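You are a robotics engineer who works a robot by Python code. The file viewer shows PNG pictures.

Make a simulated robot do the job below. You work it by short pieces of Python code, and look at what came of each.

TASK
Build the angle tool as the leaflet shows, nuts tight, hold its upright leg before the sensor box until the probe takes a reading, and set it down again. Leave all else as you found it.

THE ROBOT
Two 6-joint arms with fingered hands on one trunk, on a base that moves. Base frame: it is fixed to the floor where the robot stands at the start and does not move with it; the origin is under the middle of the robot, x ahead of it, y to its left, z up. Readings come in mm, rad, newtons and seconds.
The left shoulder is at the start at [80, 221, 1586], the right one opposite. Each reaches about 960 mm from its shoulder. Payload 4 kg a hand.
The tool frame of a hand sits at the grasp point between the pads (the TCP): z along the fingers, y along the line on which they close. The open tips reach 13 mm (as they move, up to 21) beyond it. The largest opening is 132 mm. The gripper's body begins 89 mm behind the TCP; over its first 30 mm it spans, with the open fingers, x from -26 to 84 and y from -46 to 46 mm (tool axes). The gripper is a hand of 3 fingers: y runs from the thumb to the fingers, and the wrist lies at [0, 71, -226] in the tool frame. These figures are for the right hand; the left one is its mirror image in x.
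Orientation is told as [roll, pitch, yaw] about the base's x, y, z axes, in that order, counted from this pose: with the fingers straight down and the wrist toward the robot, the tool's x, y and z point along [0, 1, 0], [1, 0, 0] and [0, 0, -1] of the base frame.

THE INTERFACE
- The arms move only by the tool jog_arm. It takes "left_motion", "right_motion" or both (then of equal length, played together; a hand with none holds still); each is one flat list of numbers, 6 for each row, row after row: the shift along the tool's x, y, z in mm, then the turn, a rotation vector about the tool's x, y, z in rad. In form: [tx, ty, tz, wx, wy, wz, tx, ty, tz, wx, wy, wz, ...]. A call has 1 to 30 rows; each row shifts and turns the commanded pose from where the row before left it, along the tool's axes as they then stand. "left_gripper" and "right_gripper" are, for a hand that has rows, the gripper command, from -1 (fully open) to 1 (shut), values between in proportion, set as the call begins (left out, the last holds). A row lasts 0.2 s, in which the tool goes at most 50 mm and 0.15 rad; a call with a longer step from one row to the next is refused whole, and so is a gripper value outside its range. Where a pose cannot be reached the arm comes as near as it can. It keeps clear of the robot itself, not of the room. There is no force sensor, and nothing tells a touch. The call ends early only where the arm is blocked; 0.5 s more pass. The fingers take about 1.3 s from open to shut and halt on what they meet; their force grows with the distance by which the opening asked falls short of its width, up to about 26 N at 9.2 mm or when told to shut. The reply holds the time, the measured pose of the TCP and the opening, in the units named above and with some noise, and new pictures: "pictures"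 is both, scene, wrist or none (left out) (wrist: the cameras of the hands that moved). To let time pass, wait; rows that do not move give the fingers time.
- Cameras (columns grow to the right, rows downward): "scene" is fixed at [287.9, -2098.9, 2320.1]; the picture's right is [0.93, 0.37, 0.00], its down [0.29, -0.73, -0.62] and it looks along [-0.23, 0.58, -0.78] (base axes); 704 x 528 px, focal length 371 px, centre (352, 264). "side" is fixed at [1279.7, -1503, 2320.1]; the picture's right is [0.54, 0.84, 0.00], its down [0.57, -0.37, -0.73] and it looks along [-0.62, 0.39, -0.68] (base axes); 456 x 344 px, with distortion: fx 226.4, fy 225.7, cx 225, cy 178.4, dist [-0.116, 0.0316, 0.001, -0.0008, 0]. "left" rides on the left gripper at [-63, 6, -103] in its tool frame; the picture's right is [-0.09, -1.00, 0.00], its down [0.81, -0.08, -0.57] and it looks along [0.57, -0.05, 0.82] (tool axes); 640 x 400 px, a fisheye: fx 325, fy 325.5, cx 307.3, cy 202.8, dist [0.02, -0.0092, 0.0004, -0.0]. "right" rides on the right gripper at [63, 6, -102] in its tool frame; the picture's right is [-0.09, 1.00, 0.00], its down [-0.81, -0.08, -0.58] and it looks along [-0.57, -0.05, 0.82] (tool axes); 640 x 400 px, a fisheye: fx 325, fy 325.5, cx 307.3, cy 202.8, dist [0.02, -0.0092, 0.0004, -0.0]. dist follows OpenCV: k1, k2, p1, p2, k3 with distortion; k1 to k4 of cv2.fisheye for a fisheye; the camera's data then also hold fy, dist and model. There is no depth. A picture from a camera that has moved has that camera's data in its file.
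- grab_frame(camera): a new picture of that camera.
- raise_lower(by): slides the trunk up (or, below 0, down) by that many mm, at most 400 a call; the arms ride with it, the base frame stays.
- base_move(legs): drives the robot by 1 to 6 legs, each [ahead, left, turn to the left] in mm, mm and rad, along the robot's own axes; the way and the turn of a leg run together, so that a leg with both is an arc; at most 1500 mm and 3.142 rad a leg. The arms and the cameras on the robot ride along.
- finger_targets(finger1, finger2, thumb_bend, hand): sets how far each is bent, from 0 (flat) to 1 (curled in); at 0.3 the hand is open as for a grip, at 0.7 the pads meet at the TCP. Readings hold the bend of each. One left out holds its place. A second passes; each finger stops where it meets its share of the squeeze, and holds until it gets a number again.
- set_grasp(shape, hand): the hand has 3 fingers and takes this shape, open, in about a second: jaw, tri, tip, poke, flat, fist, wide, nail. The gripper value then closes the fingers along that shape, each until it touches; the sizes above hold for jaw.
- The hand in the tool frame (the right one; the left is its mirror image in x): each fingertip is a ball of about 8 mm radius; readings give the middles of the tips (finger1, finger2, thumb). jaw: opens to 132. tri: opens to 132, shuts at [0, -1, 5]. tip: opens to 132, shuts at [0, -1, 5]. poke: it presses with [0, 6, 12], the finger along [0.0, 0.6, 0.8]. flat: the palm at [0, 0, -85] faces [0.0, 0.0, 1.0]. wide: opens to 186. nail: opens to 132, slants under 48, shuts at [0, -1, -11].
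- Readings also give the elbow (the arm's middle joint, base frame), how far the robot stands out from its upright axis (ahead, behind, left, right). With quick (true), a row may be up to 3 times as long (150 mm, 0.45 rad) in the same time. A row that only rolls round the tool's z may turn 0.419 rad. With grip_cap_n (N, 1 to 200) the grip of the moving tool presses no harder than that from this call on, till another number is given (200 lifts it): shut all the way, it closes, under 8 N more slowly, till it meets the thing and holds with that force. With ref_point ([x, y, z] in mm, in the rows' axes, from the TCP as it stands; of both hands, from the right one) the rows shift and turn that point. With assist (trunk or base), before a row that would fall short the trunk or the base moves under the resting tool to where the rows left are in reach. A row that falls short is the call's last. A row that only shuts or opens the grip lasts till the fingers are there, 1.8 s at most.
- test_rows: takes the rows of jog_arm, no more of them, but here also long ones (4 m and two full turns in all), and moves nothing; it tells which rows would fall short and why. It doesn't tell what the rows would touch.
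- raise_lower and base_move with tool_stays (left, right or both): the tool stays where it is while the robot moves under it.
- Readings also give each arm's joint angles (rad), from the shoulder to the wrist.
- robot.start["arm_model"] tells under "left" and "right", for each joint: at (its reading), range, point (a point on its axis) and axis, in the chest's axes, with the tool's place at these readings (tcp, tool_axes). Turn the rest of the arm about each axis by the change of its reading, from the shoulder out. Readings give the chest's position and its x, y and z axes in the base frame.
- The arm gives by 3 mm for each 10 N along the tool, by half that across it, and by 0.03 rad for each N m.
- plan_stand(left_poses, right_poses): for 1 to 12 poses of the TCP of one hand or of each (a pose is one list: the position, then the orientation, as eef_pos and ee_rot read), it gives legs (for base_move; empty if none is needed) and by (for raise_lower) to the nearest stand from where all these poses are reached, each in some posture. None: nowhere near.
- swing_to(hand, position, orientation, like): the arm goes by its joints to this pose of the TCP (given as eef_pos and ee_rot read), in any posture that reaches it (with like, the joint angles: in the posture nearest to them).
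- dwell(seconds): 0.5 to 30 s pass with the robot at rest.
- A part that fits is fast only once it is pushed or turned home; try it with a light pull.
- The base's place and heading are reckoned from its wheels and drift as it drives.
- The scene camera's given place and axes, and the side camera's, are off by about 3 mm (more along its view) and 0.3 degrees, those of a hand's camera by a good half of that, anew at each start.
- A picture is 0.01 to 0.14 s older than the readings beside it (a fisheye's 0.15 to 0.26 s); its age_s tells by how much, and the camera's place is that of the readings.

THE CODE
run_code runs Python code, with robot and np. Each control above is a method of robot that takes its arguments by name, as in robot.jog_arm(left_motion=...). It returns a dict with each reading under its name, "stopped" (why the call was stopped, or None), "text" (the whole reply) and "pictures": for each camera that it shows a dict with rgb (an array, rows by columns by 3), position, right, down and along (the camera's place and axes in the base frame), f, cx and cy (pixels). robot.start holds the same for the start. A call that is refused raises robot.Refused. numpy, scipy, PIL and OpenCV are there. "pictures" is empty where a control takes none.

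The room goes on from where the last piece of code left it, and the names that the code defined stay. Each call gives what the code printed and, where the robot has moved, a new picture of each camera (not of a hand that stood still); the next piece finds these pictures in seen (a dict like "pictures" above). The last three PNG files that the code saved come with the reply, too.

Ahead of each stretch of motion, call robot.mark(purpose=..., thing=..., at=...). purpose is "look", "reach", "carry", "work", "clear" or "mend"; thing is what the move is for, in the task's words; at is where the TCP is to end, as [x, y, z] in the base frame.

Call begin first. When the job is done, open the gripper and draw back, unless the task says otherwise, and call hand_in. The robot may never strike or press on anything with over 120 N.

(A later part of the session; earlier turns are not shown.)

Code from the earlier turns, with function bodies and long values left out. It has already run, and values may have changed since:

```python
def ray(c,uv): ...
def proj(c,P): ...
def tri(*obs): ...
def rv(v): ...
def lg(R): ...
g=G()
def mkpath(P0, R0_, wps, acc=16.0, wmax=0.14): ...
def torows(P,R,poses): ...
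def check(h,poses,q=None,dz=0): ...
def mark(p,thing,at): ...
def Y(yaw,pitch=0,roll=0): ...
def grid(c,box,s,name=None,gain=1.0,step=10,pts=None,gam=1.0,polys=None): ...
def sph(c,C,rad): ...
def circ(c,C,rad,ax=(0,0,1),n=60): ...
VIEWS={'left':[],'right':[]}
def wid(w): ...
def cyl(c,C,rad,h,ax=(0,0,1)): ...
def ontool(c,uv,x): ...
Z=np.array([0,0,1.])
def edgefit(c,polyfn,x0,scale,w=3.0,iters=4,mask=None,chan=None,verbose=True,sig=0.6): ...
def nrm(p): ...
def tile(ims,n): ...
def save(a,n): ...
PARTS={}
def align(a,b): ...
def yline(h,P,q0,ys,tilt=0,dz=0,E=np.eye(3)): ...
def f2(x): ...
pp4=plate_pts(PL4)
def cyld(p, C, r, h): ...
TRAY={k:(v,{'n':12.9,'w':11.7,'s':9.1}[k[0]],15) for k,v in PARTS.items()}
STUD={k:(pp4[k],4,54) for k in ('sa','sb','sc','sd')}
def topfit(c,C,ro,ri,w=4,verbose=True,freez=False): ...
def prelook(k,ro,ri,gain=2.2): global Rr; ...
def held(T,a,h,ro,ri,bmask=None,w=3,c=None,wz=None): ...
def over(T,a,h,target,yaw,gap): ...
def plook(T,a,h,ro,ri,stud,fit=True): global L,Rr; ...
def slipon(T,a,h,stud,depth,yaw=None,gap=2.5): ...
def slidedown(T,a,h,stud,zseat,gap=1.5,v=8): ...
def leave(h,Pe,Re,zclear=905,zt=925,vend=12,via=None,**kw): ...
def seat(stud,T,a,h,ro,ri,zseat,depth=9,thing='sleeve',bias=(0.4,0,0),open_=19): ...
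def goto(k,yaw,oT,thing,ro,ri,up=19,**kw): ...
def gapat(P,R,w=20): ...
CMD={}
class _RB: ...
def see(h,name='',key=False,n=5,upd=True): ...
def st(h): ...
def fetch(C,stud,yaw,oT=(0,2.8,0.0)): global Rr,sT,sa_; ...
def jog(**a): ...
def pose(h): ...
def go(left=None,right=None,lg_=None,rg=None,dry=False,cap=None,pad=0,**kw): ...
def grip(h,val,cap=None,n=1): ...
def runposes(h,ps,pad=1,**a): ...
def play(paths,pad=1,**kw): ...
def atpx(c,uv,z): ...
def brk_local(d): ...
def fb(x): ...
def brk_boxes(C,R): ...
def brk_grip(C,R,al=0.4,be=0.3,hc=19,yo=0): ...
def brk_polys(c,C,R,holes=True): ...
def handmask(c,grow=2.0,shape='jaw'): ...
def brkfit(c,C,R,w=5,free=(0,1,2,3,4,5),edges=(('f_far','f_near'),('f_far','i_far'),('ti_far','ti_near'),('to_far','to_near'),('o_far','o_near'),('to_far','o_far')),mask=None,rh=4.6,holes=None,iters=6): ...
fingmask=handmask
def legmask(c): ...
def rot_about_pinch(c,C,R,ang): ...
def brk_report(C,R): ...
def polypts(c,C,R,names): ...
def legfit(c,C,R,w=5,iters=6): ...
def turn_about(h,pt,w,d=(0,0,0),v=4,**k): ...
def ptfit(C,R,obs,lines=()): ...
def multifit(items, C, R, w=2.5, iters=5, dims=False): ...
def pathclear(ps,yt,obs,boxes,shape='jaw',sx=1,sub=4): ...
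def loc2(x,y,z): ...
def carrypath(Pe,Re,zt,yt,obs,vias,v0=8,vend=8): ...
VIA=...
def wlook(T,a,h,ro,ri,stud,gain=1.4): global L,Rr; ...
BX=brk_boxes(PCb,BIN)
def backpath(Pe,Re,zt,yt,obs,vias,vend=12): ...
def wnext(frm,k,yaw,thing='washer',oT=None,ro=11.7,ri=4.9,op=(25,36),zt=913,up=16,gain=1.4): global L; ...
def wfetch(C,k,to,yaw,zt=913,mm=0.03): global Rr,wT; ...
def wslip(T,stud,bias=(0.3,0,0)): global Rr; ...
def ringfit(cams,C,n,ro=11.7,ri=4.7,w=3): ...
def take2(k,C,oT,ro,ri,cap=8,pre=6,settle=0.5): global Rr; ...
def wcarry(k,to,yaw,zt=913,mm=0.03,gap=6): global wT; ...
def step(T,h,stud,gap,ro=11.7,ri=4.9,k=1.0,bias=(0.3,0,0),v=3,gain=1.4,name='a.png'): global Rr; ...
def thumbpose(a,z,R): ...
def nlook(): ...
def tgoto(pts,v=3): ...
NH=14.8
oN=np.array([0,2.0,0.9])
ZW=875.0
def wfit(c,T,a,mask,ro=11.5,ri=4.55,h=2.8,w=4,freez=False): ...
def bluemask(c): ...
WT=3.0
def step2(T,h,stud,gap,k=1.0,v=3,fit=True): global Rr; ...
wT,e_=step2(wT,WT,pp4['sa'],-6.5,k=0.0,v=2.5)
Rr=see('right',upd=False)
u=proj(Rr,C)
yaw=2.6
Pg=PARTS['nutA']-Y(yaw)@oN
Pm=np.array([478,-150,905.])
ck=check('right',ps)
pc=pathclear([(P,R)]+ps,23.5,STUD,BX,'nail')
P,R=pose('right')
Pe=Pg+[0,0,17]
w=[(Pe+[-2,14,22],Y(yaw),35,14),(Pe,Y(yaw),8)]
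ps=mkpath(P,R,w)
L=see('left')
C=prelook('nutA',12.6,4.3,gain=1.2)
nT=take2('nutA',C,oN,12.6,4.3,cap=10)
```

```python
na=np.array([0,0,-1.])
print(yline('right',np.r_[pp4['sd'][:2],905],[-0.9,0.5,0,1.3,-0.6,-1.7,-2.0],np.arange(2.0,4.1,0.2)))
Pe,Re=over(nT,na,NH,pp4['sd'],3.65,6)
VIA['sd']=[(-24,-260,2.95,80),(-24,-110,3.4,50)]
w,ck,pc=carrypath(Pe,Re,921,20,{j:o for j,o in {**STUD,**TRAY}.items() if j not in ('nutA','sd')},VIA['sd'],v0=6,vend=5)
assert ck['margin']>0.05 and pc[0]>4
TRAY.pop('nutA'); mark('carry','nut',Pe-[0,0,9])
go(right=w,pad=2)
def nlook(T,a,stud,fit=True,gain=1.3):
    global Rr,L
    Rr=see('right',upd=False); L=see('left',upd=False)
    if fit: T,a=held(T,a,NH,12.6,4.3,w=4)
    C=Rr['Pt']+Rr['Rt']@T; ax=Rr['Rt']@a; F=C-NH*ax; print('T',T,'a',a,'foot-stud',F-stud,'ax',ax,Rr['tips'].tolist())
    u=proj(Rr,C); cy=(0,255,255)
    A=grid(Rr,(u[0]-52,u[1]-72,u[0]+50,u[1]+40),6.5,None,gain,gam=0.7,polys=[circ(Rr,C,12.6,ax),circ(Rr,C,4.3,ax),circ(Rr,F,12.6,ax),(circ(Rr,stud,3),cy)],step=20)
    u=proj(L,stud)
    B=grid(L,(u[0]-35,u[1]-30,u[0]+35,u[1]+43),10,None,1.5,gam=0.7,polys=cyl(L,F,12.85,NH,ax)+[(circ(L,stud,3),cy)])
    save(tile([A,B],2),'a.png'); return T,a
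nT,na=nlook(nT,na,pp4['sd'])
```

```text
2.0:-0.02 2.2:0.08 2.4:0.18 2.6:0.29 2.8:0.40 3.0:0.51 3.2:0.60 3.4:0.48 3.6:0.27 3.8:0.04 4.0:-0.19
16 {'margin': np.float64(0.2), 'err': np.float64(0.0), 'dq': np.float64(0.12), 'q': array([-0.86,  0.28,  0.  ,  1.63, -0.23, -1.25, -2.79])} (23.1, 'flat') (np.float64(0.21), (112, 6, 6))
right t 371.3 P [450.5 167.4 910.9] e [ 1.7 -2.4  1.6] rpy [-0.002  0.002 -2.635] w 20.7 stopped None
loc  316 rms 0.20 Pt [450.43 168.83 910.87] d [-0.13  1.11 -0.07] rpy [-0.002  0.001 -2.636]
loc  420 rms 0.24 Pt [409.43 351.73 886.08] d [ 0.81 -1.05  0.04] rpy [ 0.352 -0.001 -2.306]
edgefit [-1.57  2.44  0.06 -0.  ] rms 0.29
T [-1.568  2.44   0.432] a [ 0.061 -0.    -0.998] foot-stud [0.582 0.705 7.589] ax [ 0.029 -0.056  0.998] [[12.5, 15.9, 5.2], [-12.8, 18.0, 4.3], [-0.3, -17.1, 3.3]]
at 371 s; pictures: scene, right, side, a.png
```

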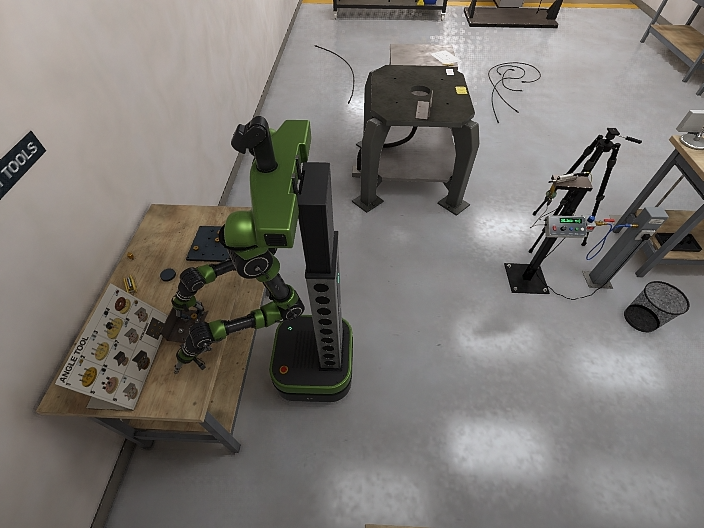

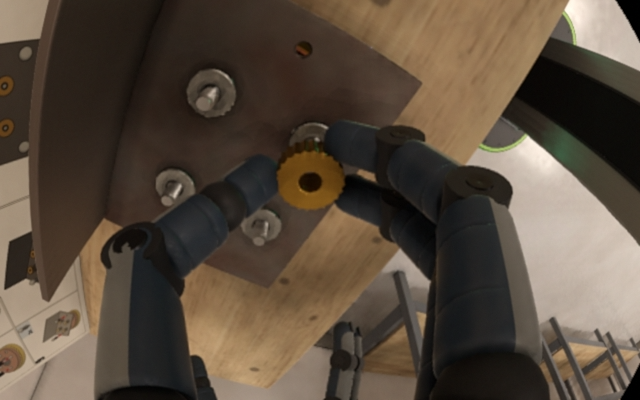

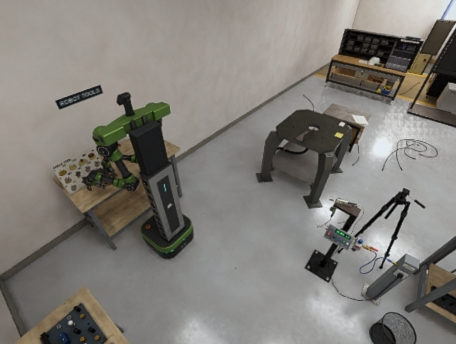

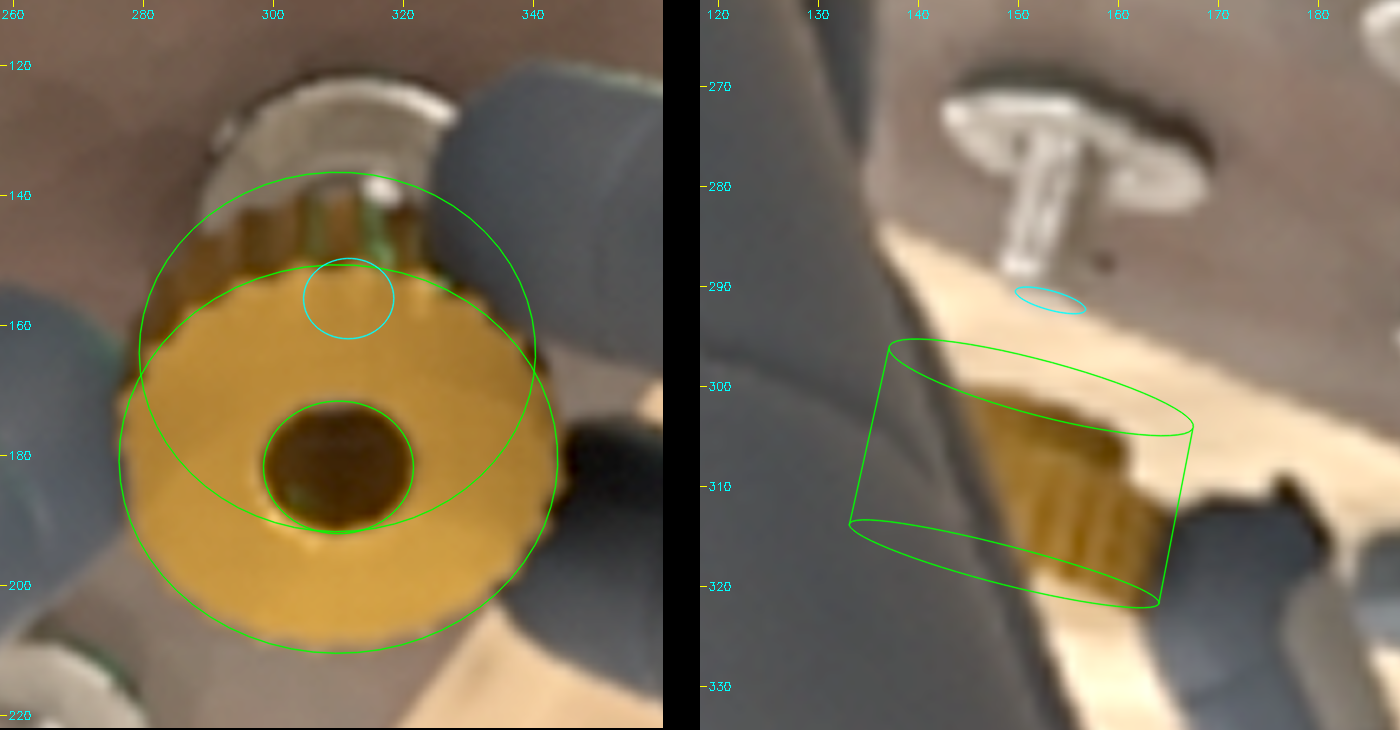

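```python
for hh in (9,10,11):
    print(hh,held(nT,np.array([0,0,-1.]),hh,12.6,4.3,w=4))
def nutpolys(c,C,ax,hh=10.,H=13.,rh=8.):
    return cyl(c,C-hh*ax,12.85,hh,ax)+[(q,(255,0,255)) for q in cyl(c,C-H*ax,rh,H-hh,ax)]
T_,a_=held(nT,np.array([0,0,-1.]),10,12.6,4.3,w=4)
C=Rr['Pt']+Rr['Rt']@T_; ax=Rr['Rt']@a_; print(C,ax)
A=grid(L,(130,280,180,330),14,gain=1.2,polys=nutpolys(L,C,ax)+[(q,(0,255,255)) for q in cyl(L,pp4['sd']-[0,0,13],4,12)]); B=grid(L,(130,280,180,330),14,gain=1.2)
save(tile([A,B],2),'a.png')
ims=[]
for i,k in ((51,'nutA'),(49,'nutA'),(84,'nutA')):
    v=VIEWS['right'][i]; p=PARTS[k]; u=proj(v,p); ims.append(grid(v,(u[0]-40,u[1]-50,u[0]+40,u[1]+30),6,gain=2.2,gam=0.7,step=20,polys=nutpolys(v,p,Z,H=14.8)))
save(tile(ims,3),'b.png')
```

```text
edgefit [-1.43  2.44 -0.01  0.04] rms 0.24
9 (array([-1.434,  2.438,  0.432]), array([-0.005,  0.039, -0.999]))
edgefit [-1.51  2.44  0.01  0.04] rms 0.19
10 (array([-1.506,  2.441,  0.432]), array([ 0.012,  0.039, -0.999]))
edgefit [-1.55  2.44  0.03  0.02] rms 0.22
11 (array([-1.552,  2.442,  0.432]), array([ 0.035,  0.025, -0.999]))
edgefit [-1.51  2.44  0.01  0.04] rms 0.19
[447.566 168.965 910.44 ] [-0.029 -0.031  0.999]
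at 371 s; pictures: a.png, b.png
```

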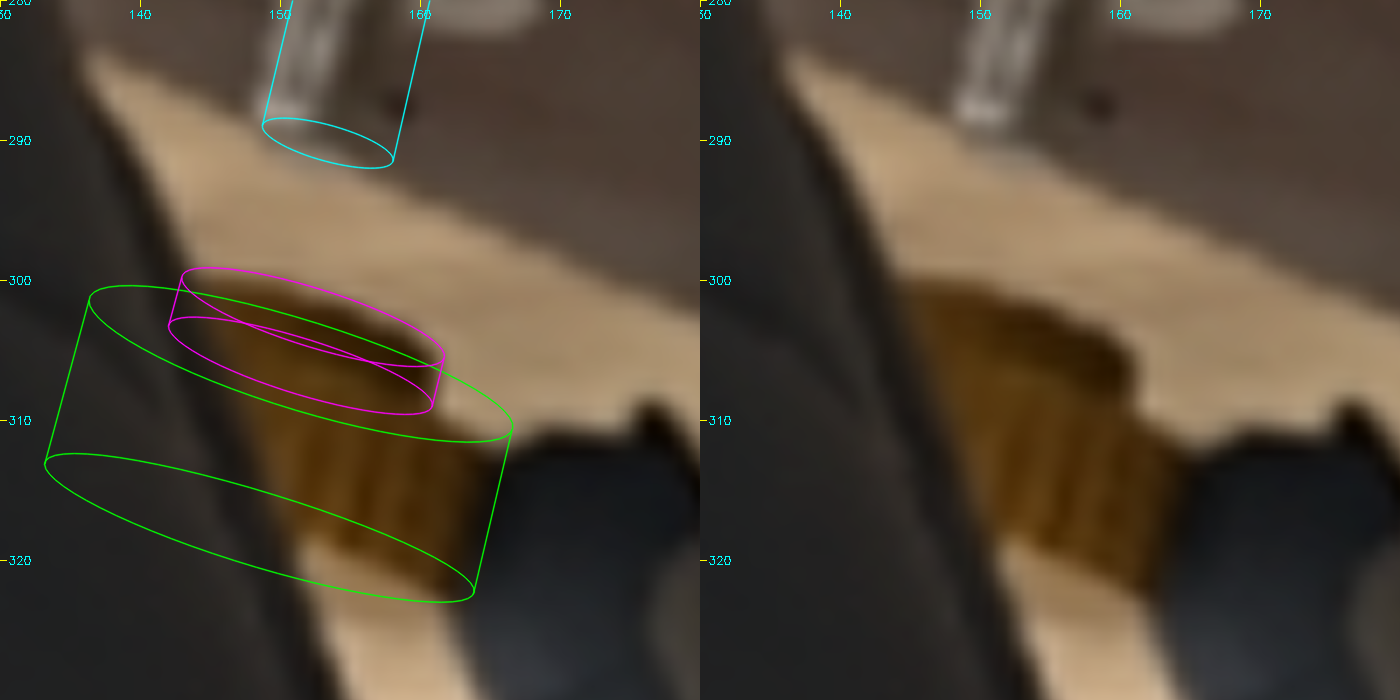

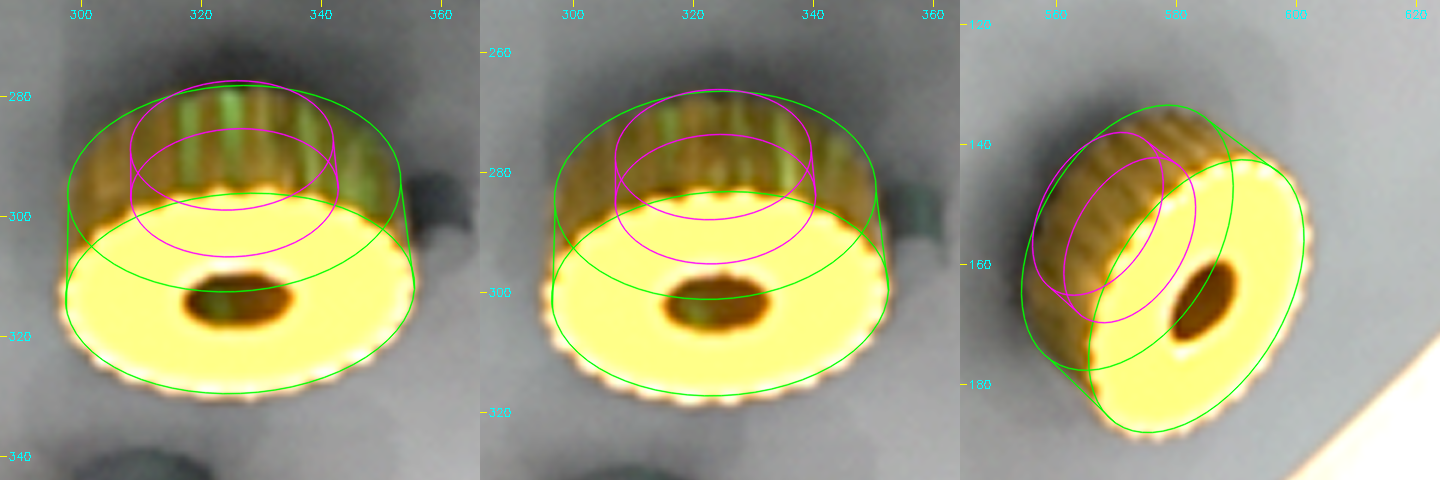

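```python
NH=13.0; nT,na=T_,a_
def nlook(T,a,stud,fit=True,gain=1.3,left=True,name='a.png'):
    global Rr,L
    Rr=see('right',upd=False)
    if fit: T,a=held(T,a,10,12.6,4.3,w=3)
    C=Rr['Pt']+Rr['Rt']@T; ax=Rr['Rt']@a; F=C-NH*ax; print('T',T,'a',a,'foot-stud',F-stud,'ax',ax,Rr['tips'].tolist())
    u=proj(Rr,C); cy=(0,255,255)
    ims=[grid(Rr,(u[0]-52,u[1]-72,u[0]+50,u[1]+40),6.5,None,gain,gam=0.7,polys=[circ(Rr,C,12.6,ax),circ(Rr,C,4.3,ax),circ(Rr,C-10*ax,12.6,ax),(circ(Rr,stud,3),cy)],step=20)]
    if left:
        L=see('left',upd=False); u=proj(L,stud)
        ims.append(grid(L,(u[0]-35,u[1]-30,u[0]+35,u[1]+43),10,None,1.3,gam=0.8,polys=nutpolys(L,C,ax)))
    save(tile(ims,2),name); return T,a,F-stud
def nstep(T,a,stud,gap,k=1.0,v=3,level=0.,**kw):
    F=Rr['Pt']+Rr['Rt']@(T-NH*a); d=stud+[0,0,gap]-F; d[:2]*=k; g0=(F-stud)[2]
    P,R=pose('right'); dz=-min(max(g0-2.0,0.1),-0.5*d[2]) if g0>-1 else 0.3*d[2]
    dR=rv(level*lg(align(Rr['Rt']@a,Z))); f=R@(T-NH*a); R1=dR@R; o=f-dR@f
    P1=P+o+np.r_[d[:2],dz]; P2=P+o+d; ps=[(P1,R1)]+([(P1,R1)] if -1<g0<3 and np.hypot(*d[:2])>0.5 else [])
    n=int(np.ceil(abs(d[2]-dz)/v)); ps+=[(P1+(P2-P1)*t,R1) for t in np.linspace(0,1,n+1)[1:]]+[(P2,R1)]*2
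    jog(right_motion=[round(float(x),5) for x in torows(P,R,ps).ravel()]); st('right')
    return nlook(T,a,stud,**kw)
nT,na,e_=nstep(nT,na,pp4['sd'],1.8,level=0.6)
```

```text
right t 372.3 P [448.7 169.6 903. ] e [ 1.  -0.3  1.3] rpy [ 0.004 -0.021 -2.636] w 20.7 stopped None
loc  303 rms 0.25 Pt [449.2  168.3  902.94] d [ 0.35 -1.95 -0.21] rpy [ 0.006 -0.023 -2.636]
edgefit [-1.5   2.48  0.01  0.02] rms 0.19
T [-1.495  2.483  0.432] a [ 0.006  0.022 -1.   ] foot-stud [-0.231 -0.753  1.479] ax [0.    0.001 1.   ] [[12.5, 15.9, 5.2], [-12.8, 18.0, 4.3], [-0.3, -17.1, 3.3]]
loc  420 rms 0.24 Pt [409.41 351.72 886.12] d [ 0.82 -0.97  0.08] rpy [ 0.352 -0.001 -2.306]
at 372 s; pictures: scene, right, side, a.png
```

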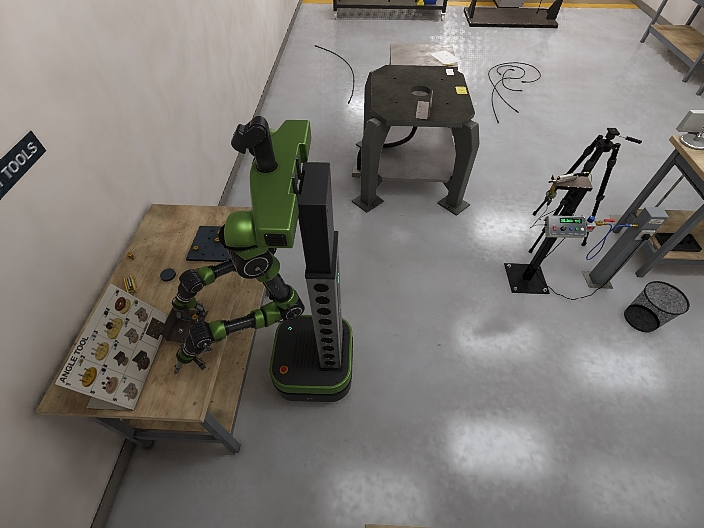

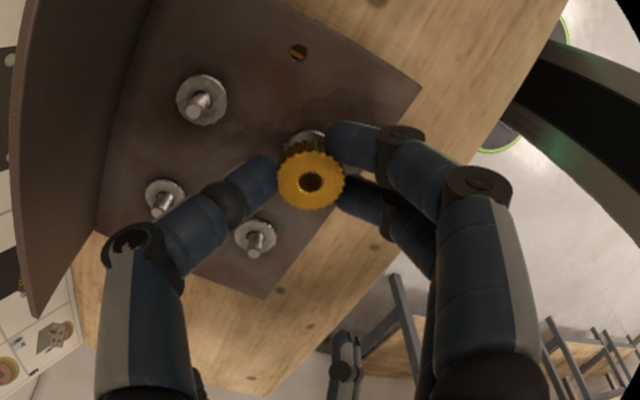

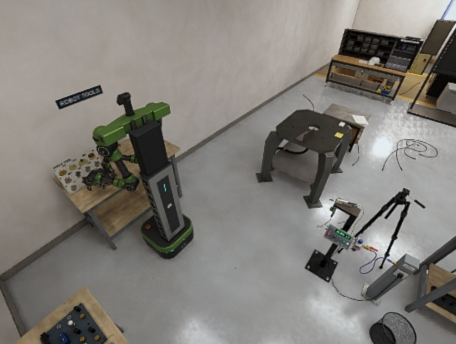

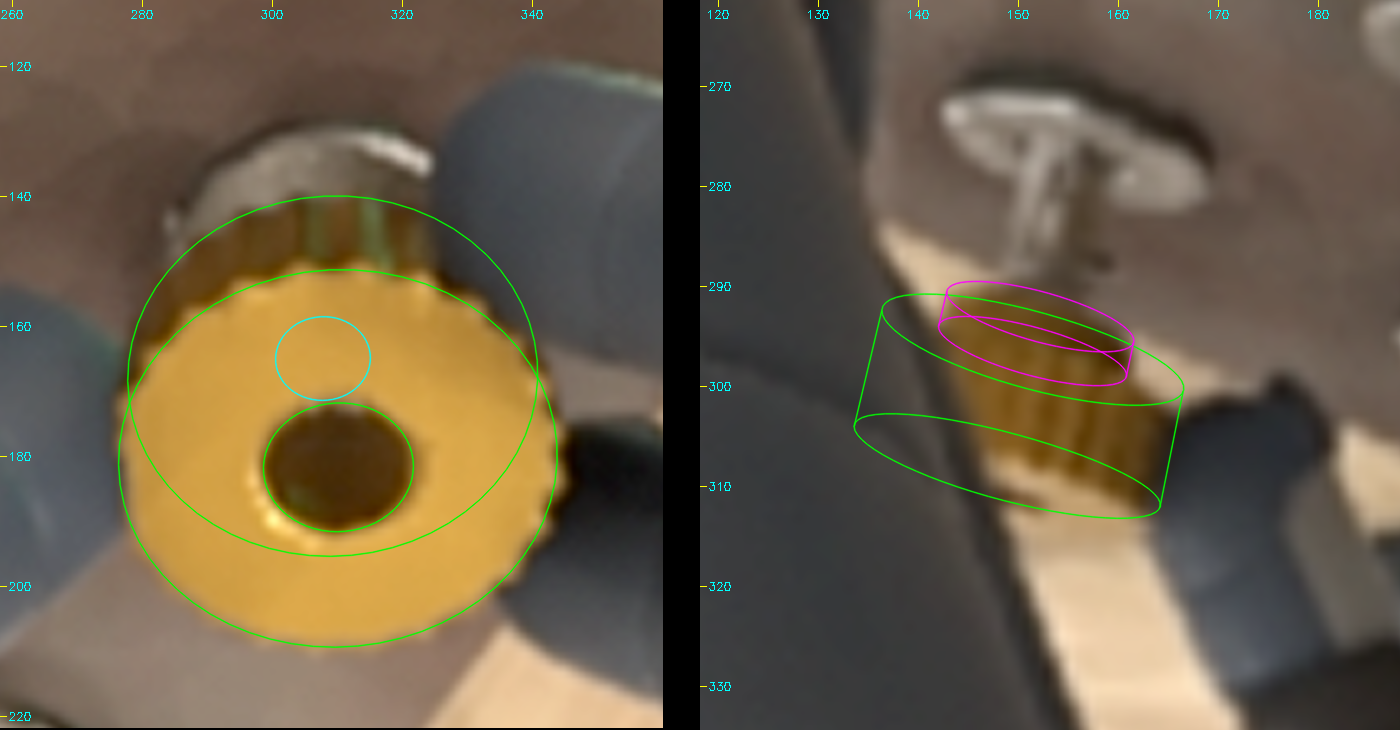

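```python
C=Rr['Pt']+Rr['Rt']@nT; ax=Rr['Rt']@na
tp=[(sph(L,Rr['Pt']+Rr['Rt']@t,r),(0,255,255)) for t,r in zip(Rr['tips'],(7.5,7.5,8.5))]
A=grid(L,(130,275,190,335),12,gain=1.0,polys=tp); B=grid(L,(130,275,190,335),12,gain=1.0,polys=nutpolys(L,C+[0,0,3],ax,10,15))
save(tile([A,B],2),'a.png')
def radfit(c,C):
    def pf(x):
        pl=[circ(c,[x[0],x[1],C[2]],x[2],n=120) if False else circ(c,[x[0],x[1],C[2]],x[2],Z,120)]; return np.vstack(pl),np.vstack([nrm(p) for p in pl])
    return edgefit(c,pf,np.r_[C[:2],12.7],1.,w=3,iters=5)
print(radfit(Rr,C))
for v in VIEWS['right'][-8:]:
    if v['Pt'][1]<0: print(v['Pt'],radfit(v,PARTS['nutA']))
# nut top height on the tray from many views
obs=[]
for i,v in enumerate(VIEWS['right']):
    if 'Pt' not in v or v['Pt'][1]>0: continue
    p=PARTS['nutB']; d=p-v['position']
    if d@v['along']<0.5*np.linalg.norm(d): continue
    u=proj(v,p)
    if 50<u[0]<590 and 40<u[1]<360 and fingmask(v,grow=14)[int(u[1]),int(u[0])]==0 and np.linalg.norm(d)<190:
        q=topfit(v,p,12.7,4.3,w=3,verbose=False); obs.append((v,proj(v,q)))
print(len(obs),tri(*obs))
```

```text
edgefit [446.28 168.26  12.57] rms 0.25
[446.279 168.263  12.573]
edgefit [ 492.79 -262.08   12.74] rms 0.24
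[ 493.002 -261.661  869.052] [ 492.789 -262.082   12.743]
edgefit [ 492.8  -261.94   12.74] rms 0.27
[ 493.099 -263.163  859.779] [ 492.802 -261.937   12.738]
edgefit [ 492.1  -261.29   12.76] rms 0.3
[ 493.914 -263.029  852.136] [ 492.098 -261.289   12.762]
Traceback (most recent call last):
  File "code225", line 19, in <module>
    if 50<u[0]<590 and 40<u[1]<360 and fingmask(v,grow=14)[int(u[1]),int(u[0])]==0 and np.linalg.norm(d)<190:
                                       ~~~~~~~~^^^^^^^^^^^
  File "code163", line 3, in handmask
    for j,t in enumerate(c['tips']):
                         ~^^^^^^^^
KeyError: 'tips'
at 372 s; pictures: a.png
```

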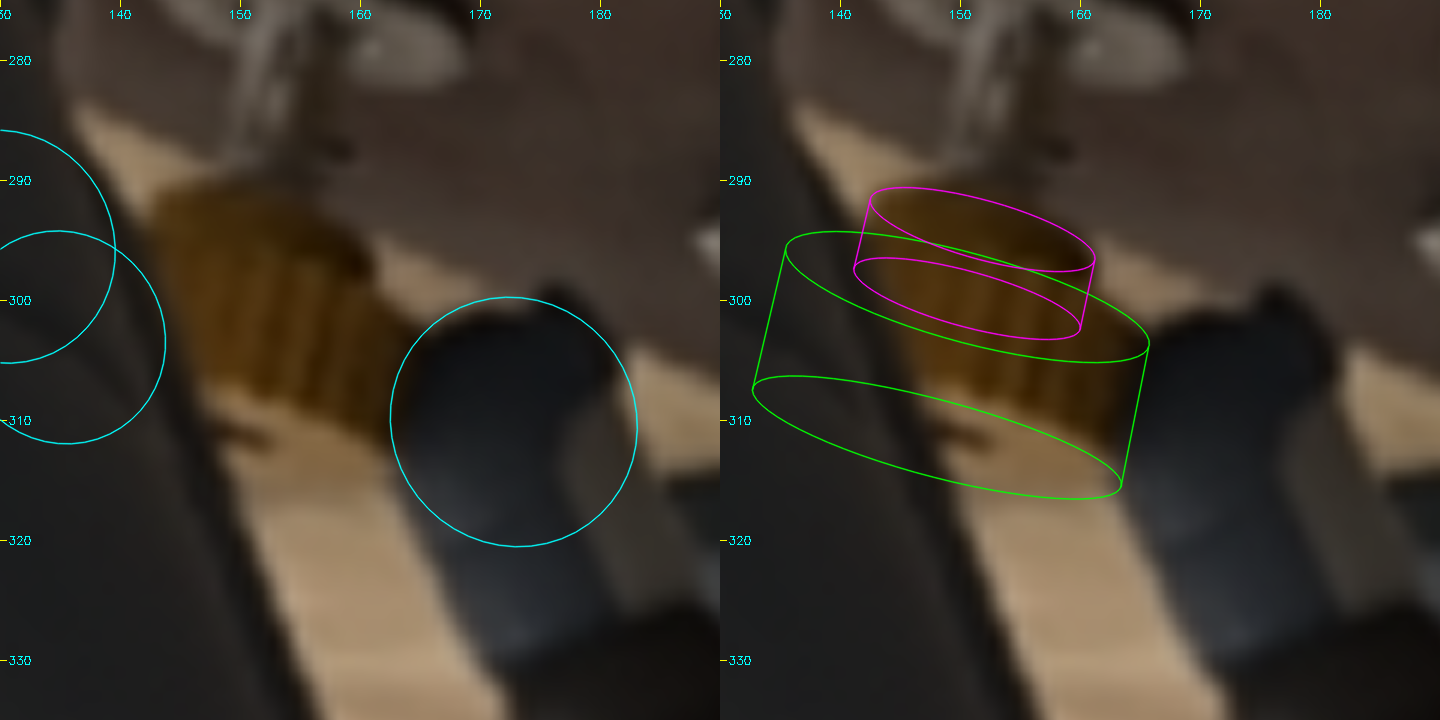

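```python
uR=proj(Rr,C); Ct,res=tri((Rr,uR),(L,(150.2,311.3))); print(Ct,res,Ct-C,Ct-pp4['sd'],Rr['Rt'].T@(Ct-Rr['Pt']))
pl=[]
for k in ('sa','sb','sc'): pl+=[circ(Rr,pp4[k],3.0),circ(Rr,np.r_[pp4[k][:2],ZW],11.6)]
pl+=[circ(Rr,np.r_[pp4['sd'][:2],ZW],11.6)]
save(grid(Rr,(130,60,350,270),5,gain=1.6,step=20,polys=pl),'a.png')
```

```text
[447.594 167.648 904.586] [0.8, 0.8] [ 1.3   -0.748  2.026] [ 1.075 -1.492 16.505] [-0.198  1.754 -1.603]
at 372 s; pictures: a.png
```

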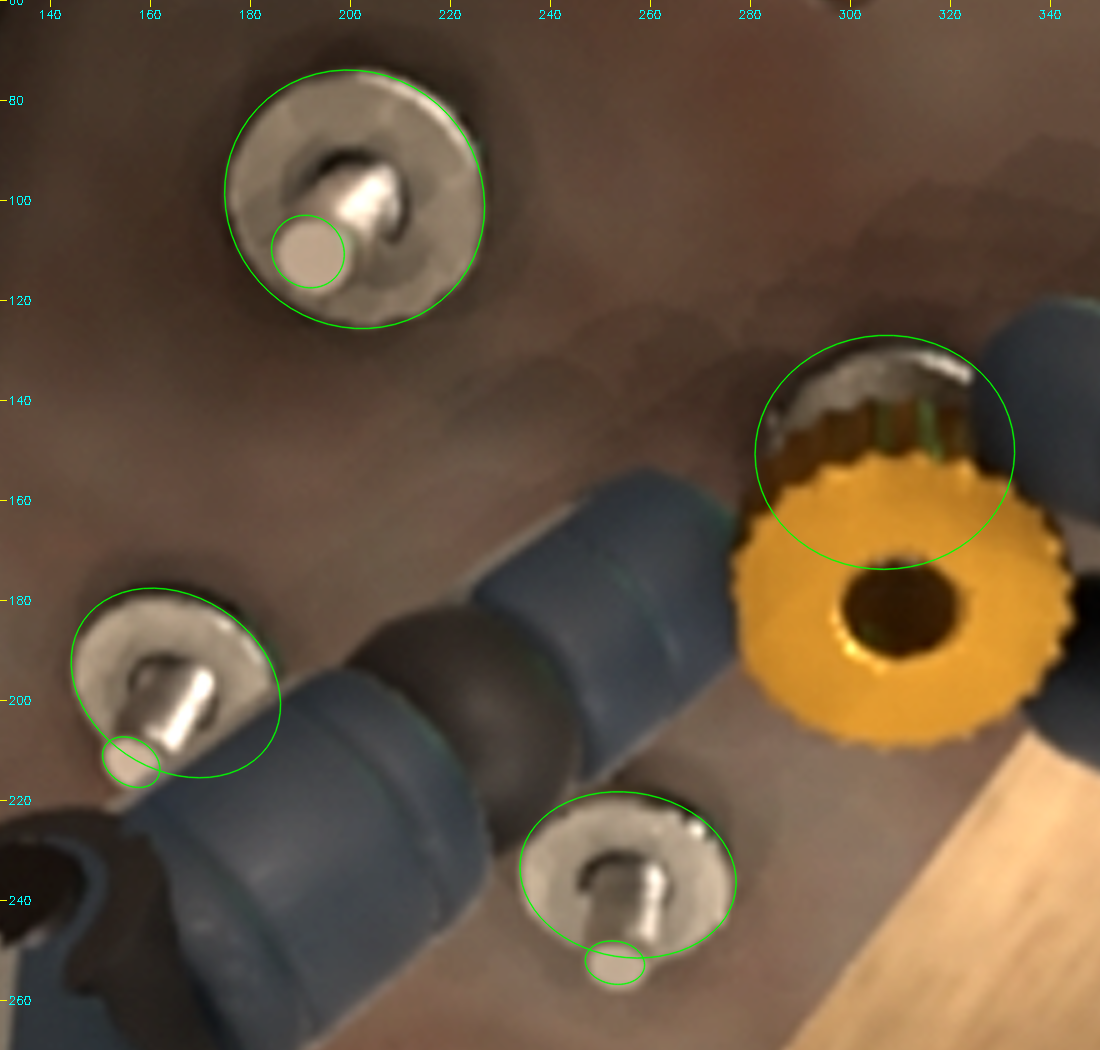

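```python
NH=14.8
def nutpolys(c,C,ax,hh=10.,H=14.8,rh=8.):
    return cyl(c,C-hh*ax,12.85,hh,ax)+[(q,(255,0,255)) for q in cyl(c,C-H*ax,rh,H-hh,ax)]
nT=ontool(Rr,uR,-0.7); print(nT, Rr['Pt']+Rr['Rt']@(nT-NH*na)-pp4['sd'])
nT,na,e_=nstep(nT,na,pp4['sd'],-2.5,k=0.9,v=2)
```

```text
[-0.7    2.542 -0.871] [ 0.123 -1.457  0.988]
right t 373.6 P [448.1 169.4 898.4] e [ 0.5 -1.8  0.2] rpy [ 0.004 -0.022 -2.638] w 20.7 stopped None
loc  310 rms 0.24 Pt [448.34 169.46 898.67] d [ 0.55 -0.24 -0.45] rpy [ 0.006 -0.022 -2.636]
edgefit [-0.74  2.48  0.01  0.02] rms 0.18
T [-0.736  2.484 -0.871] a [ 0.014  0.018 -1.   ] foot-stud [-0.812 -0.154 -3.285] ax [ 0.008 -0.005  1.   ] [[12.5, 15.9, 5.2], [-12.8, 18.0, 4.3], [-0.3, -17.1, 3.3]]
loc  420 rms 0.24 Pt [409.37 351.84 886.11] d [ 0.74 -0.96  0.06] rpy [ 0.351 -0.002 -2.306]
at 374 s; pictures: scene, right, side, a.png
```

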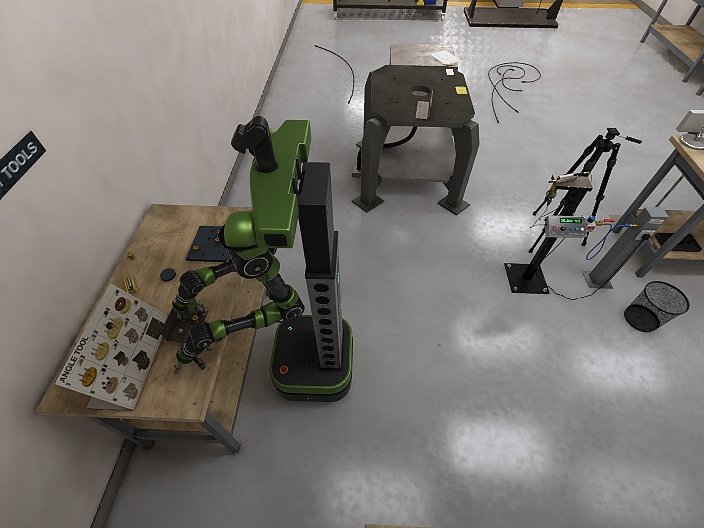

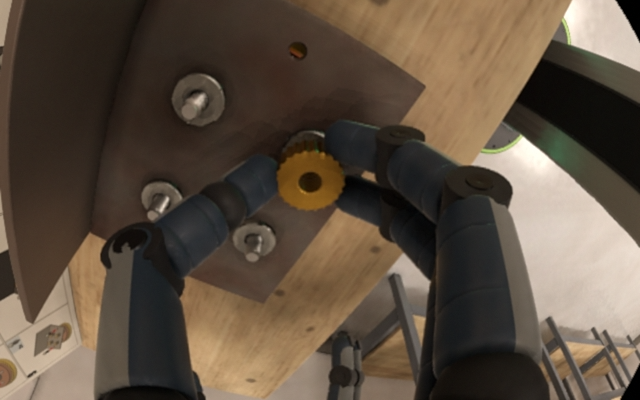

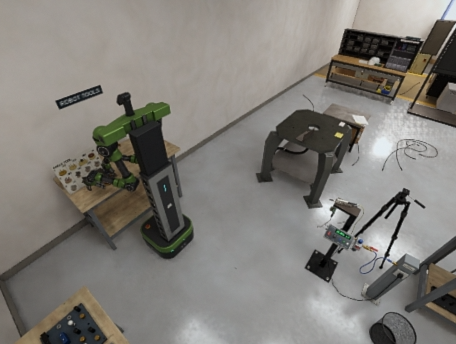

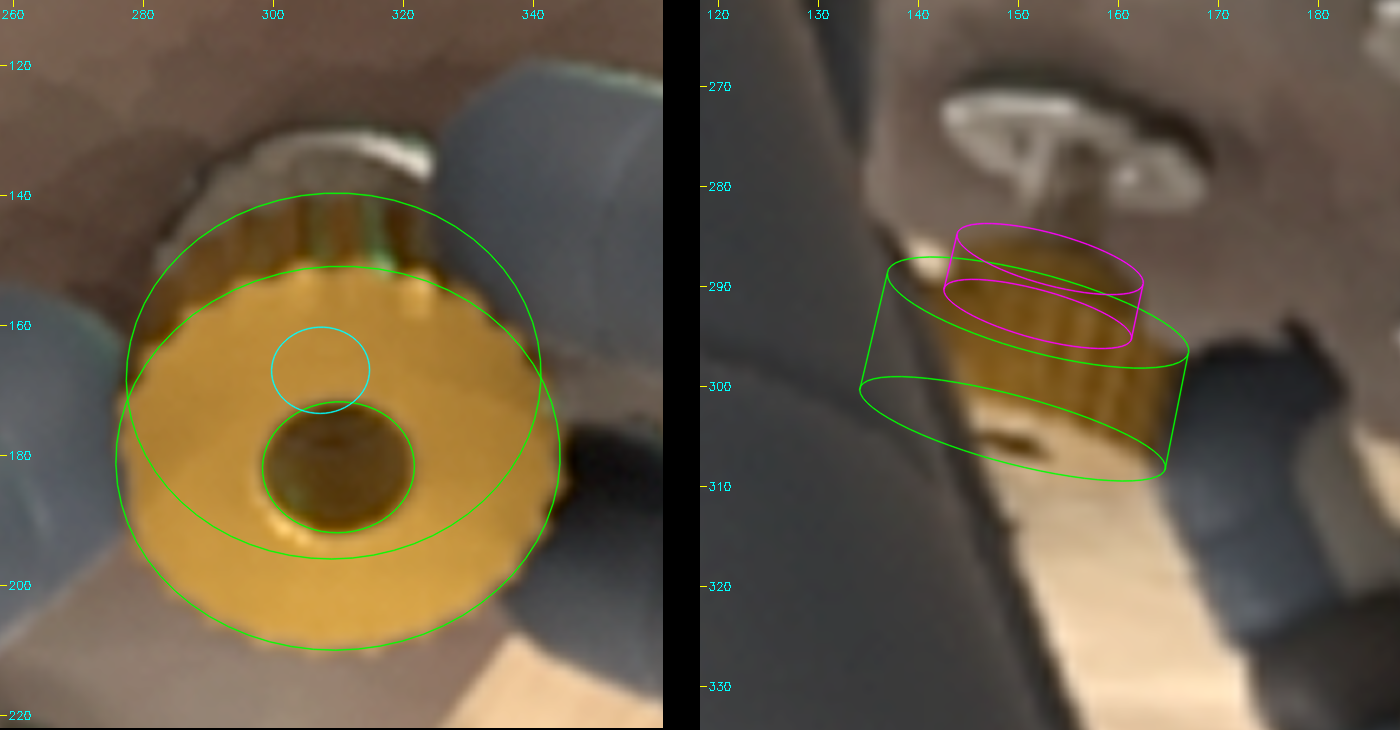

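```python
nT,na,e_=nstep(nT,na,pp4['sd'],-6.0,k=0.5,v=1.5)
```

```text
right t 374.7 P [447.3 170.2 895.6] e [-0.7 -1.   0.1] rpy [ 0.003 -0.024 -2.638] w 20.7 stopped None
loc  305 rms 0.27 Pt [447.78 170.38 895.47] d [ 0.91 -0.16 -0.32] rpy [ 0.005 -0.024 -2.637]
edgefit [-0.74  2.48 -0.    0.01] rms 0.17
T [-0.74   2.482 -0.871] a [-0.004  0.015 -1.   ] foot-stud [-1.299  0.519 -6.483] ax [0.003 0.012 1.   ] [[12.5, 15.9, 5.2], [-12.8, 18.0, 4.3], [-0.3, -17.1, 3.3]]
loc  420 rms 0.25 Pt [409.42 351.71 886.08] d [ 0.83 -0.98  0.04] rpy [ 0.352 -0.001 -2.306]
at 375 s; pictures: scene, side, a.png
```

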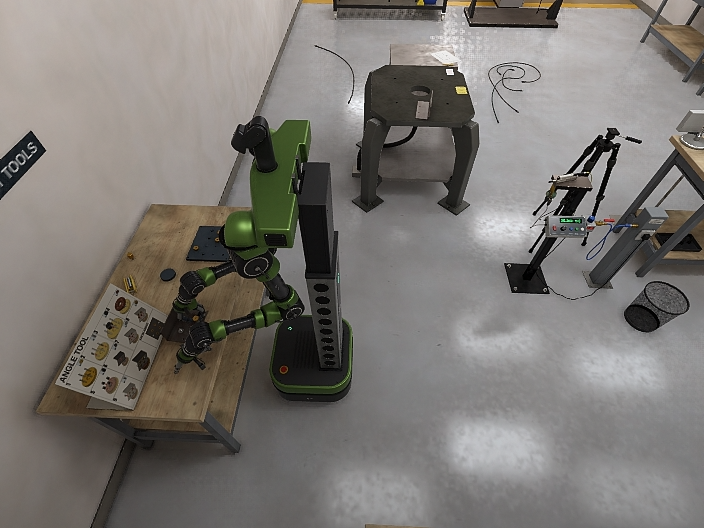

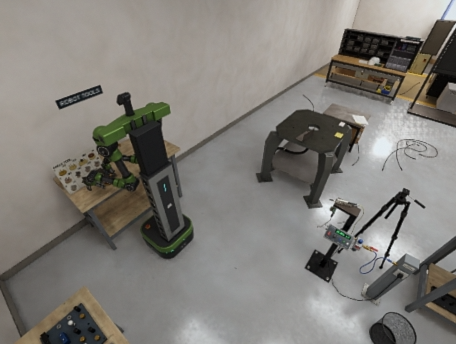

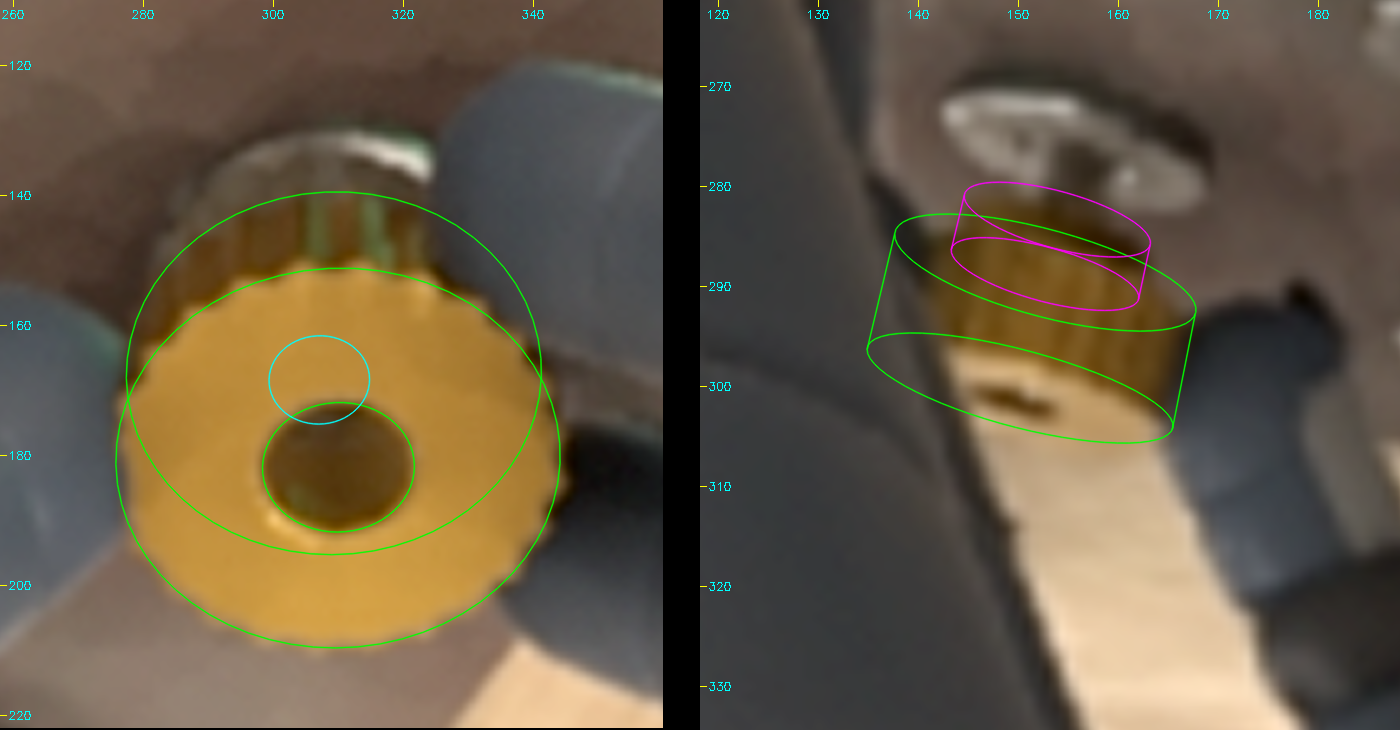

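```python
nT=ontool(Rr,proj(Rr,Rr['Pt']+Rr['Rt']@nT),-1.8)
nT,na,e_=nstep(nT,na,pp4['sd'],-10.5,k=0.6,v=1.7)
```

```text
right t 375.9 P [448.3 169.6 894.3] e [-0.8 -0.8  1. ] rpy [ 0.004 -0.024 -2.636] w 19.9 stopped None
loc  237 rms 0.26 Pt [448.63 169.9  893.56] d [ 0.74 -0.51 -1.16] rpy [ 0.006 -0.024 -2.636]
edgefit [-2.29  2.52  0.02  0.02] rms 0.2
T [-2.289  2.522  0.866] a [ 0.023  0.024 -0.999] foot-stud [ -1.34    1.742 -10.133] ax [ 0.008 -0.015  1.   ] [[12.5, 15.9, 5.2], [-12.8, 18.0, 4.3], [0.0, -15.5, 4.0]]
loc  420 rms 0.26 Pt [409.2  351.96 886.08] d [ 0.74 -0.97  0.03] rpy [ 0.352 -0.001 -2.306]
at 376 s; pictures: scene, side, a.png
```

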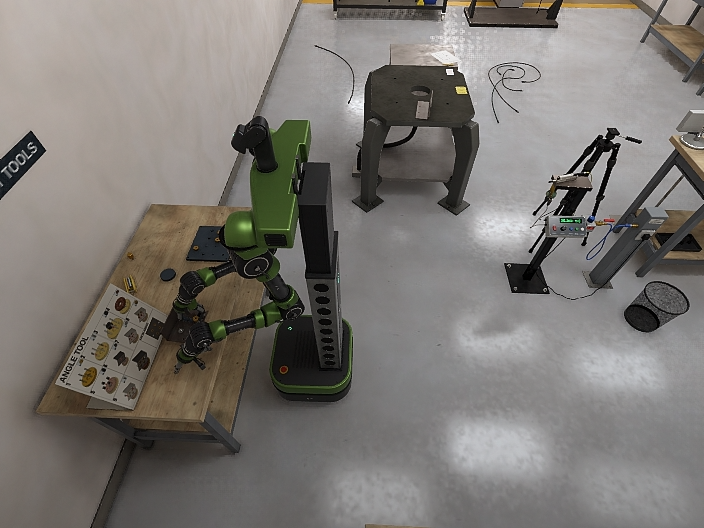

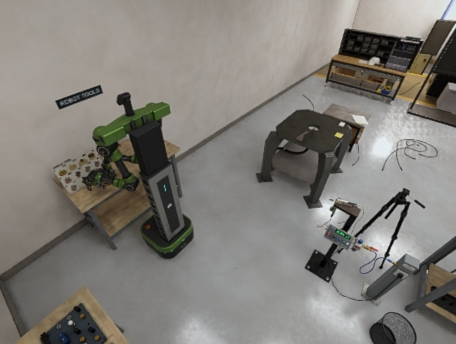

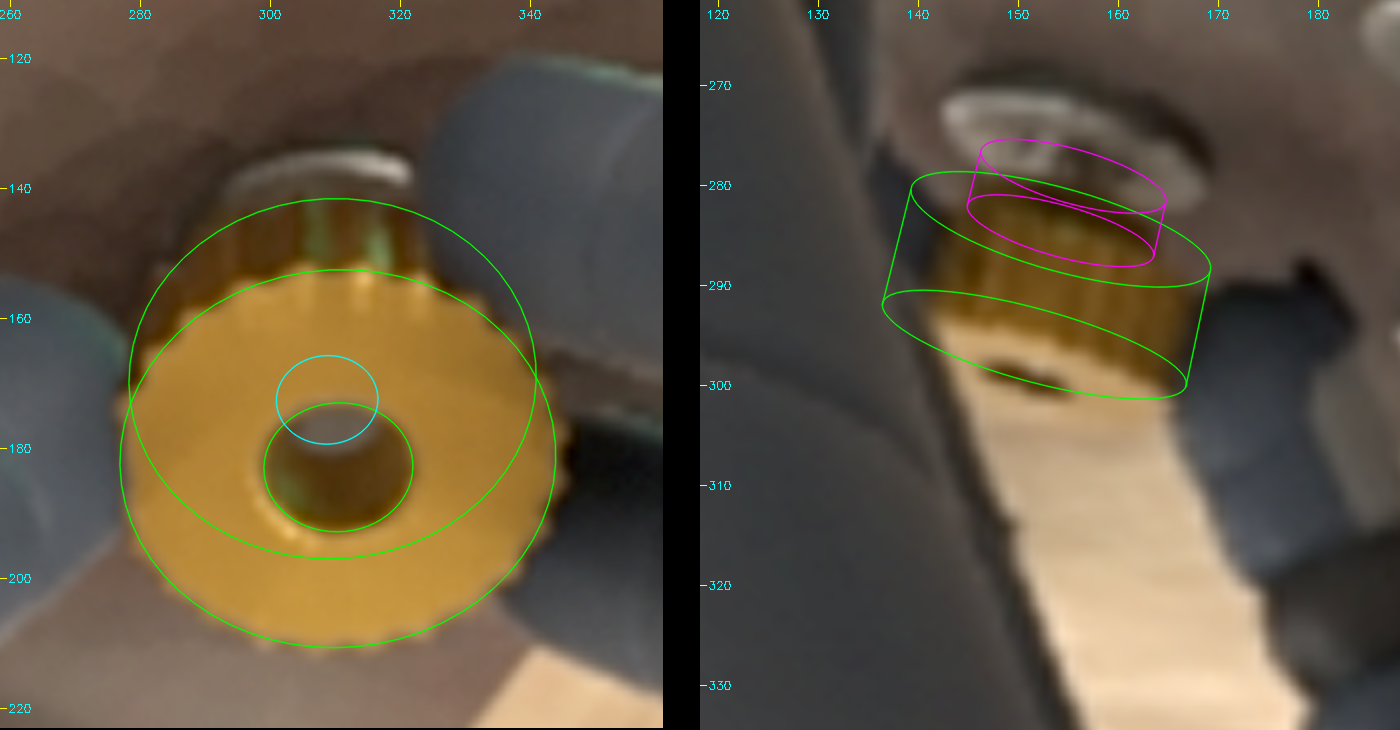

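```python
def atz(c,uv,z):
    d=c['Rt'].T@ray(c,uv); p=c['Rt'].T@(c['position']-c['Pt']); return p+d*(z-p[2])/d[2]
nT=atz(Rr,proj(Rr,Rr['Pt']+Rr['Rt']@nT),-2.0); print(nT,Rr['Pt']+Rr['Rt']@(nT-NH*na)-pp4['sd'])
nT,na,e_=nstep(nT,na,pp4['sd'],-10.3,k=0.3,v=1.5)
```

```text
[-0.526  2.651 -2.   ] [-0.547  0.185 -7.255]
right t 377.0 P [448.8 170.4 893.3] e [-0.4  0.1  3.2] rpy [ 0.004 -0.024 -2.636] w 19.1 stopped None
loc  288 rms 0.22 Pt [449.16 170.23 893.09] d [-0.04 -0.31 -0.22] rpy [ 0.006 -0.023 -2.635]
edgefit [-0.76  3.1  -0.03  0.  ] rms 0.3
T [-0.764  3.102 -2.   ] a [-0.026  0.    -1.   ] foot-stud [-0.476 -0.29  -7.711] ax [0.005 0.039 0.999] [[12.5, 15.9, 5.2], [-12.8, 18.0, 4.3], [0.2, -16.1, 3.6]]
loc  420 rms 0.25 Pt [409.08 351.63 886.27] d [ 0.77 -1.05  0.1 ] rpy [ 0.352 -0.001 -2.306]
at 377 s; pictures: scene, side, a.png
```

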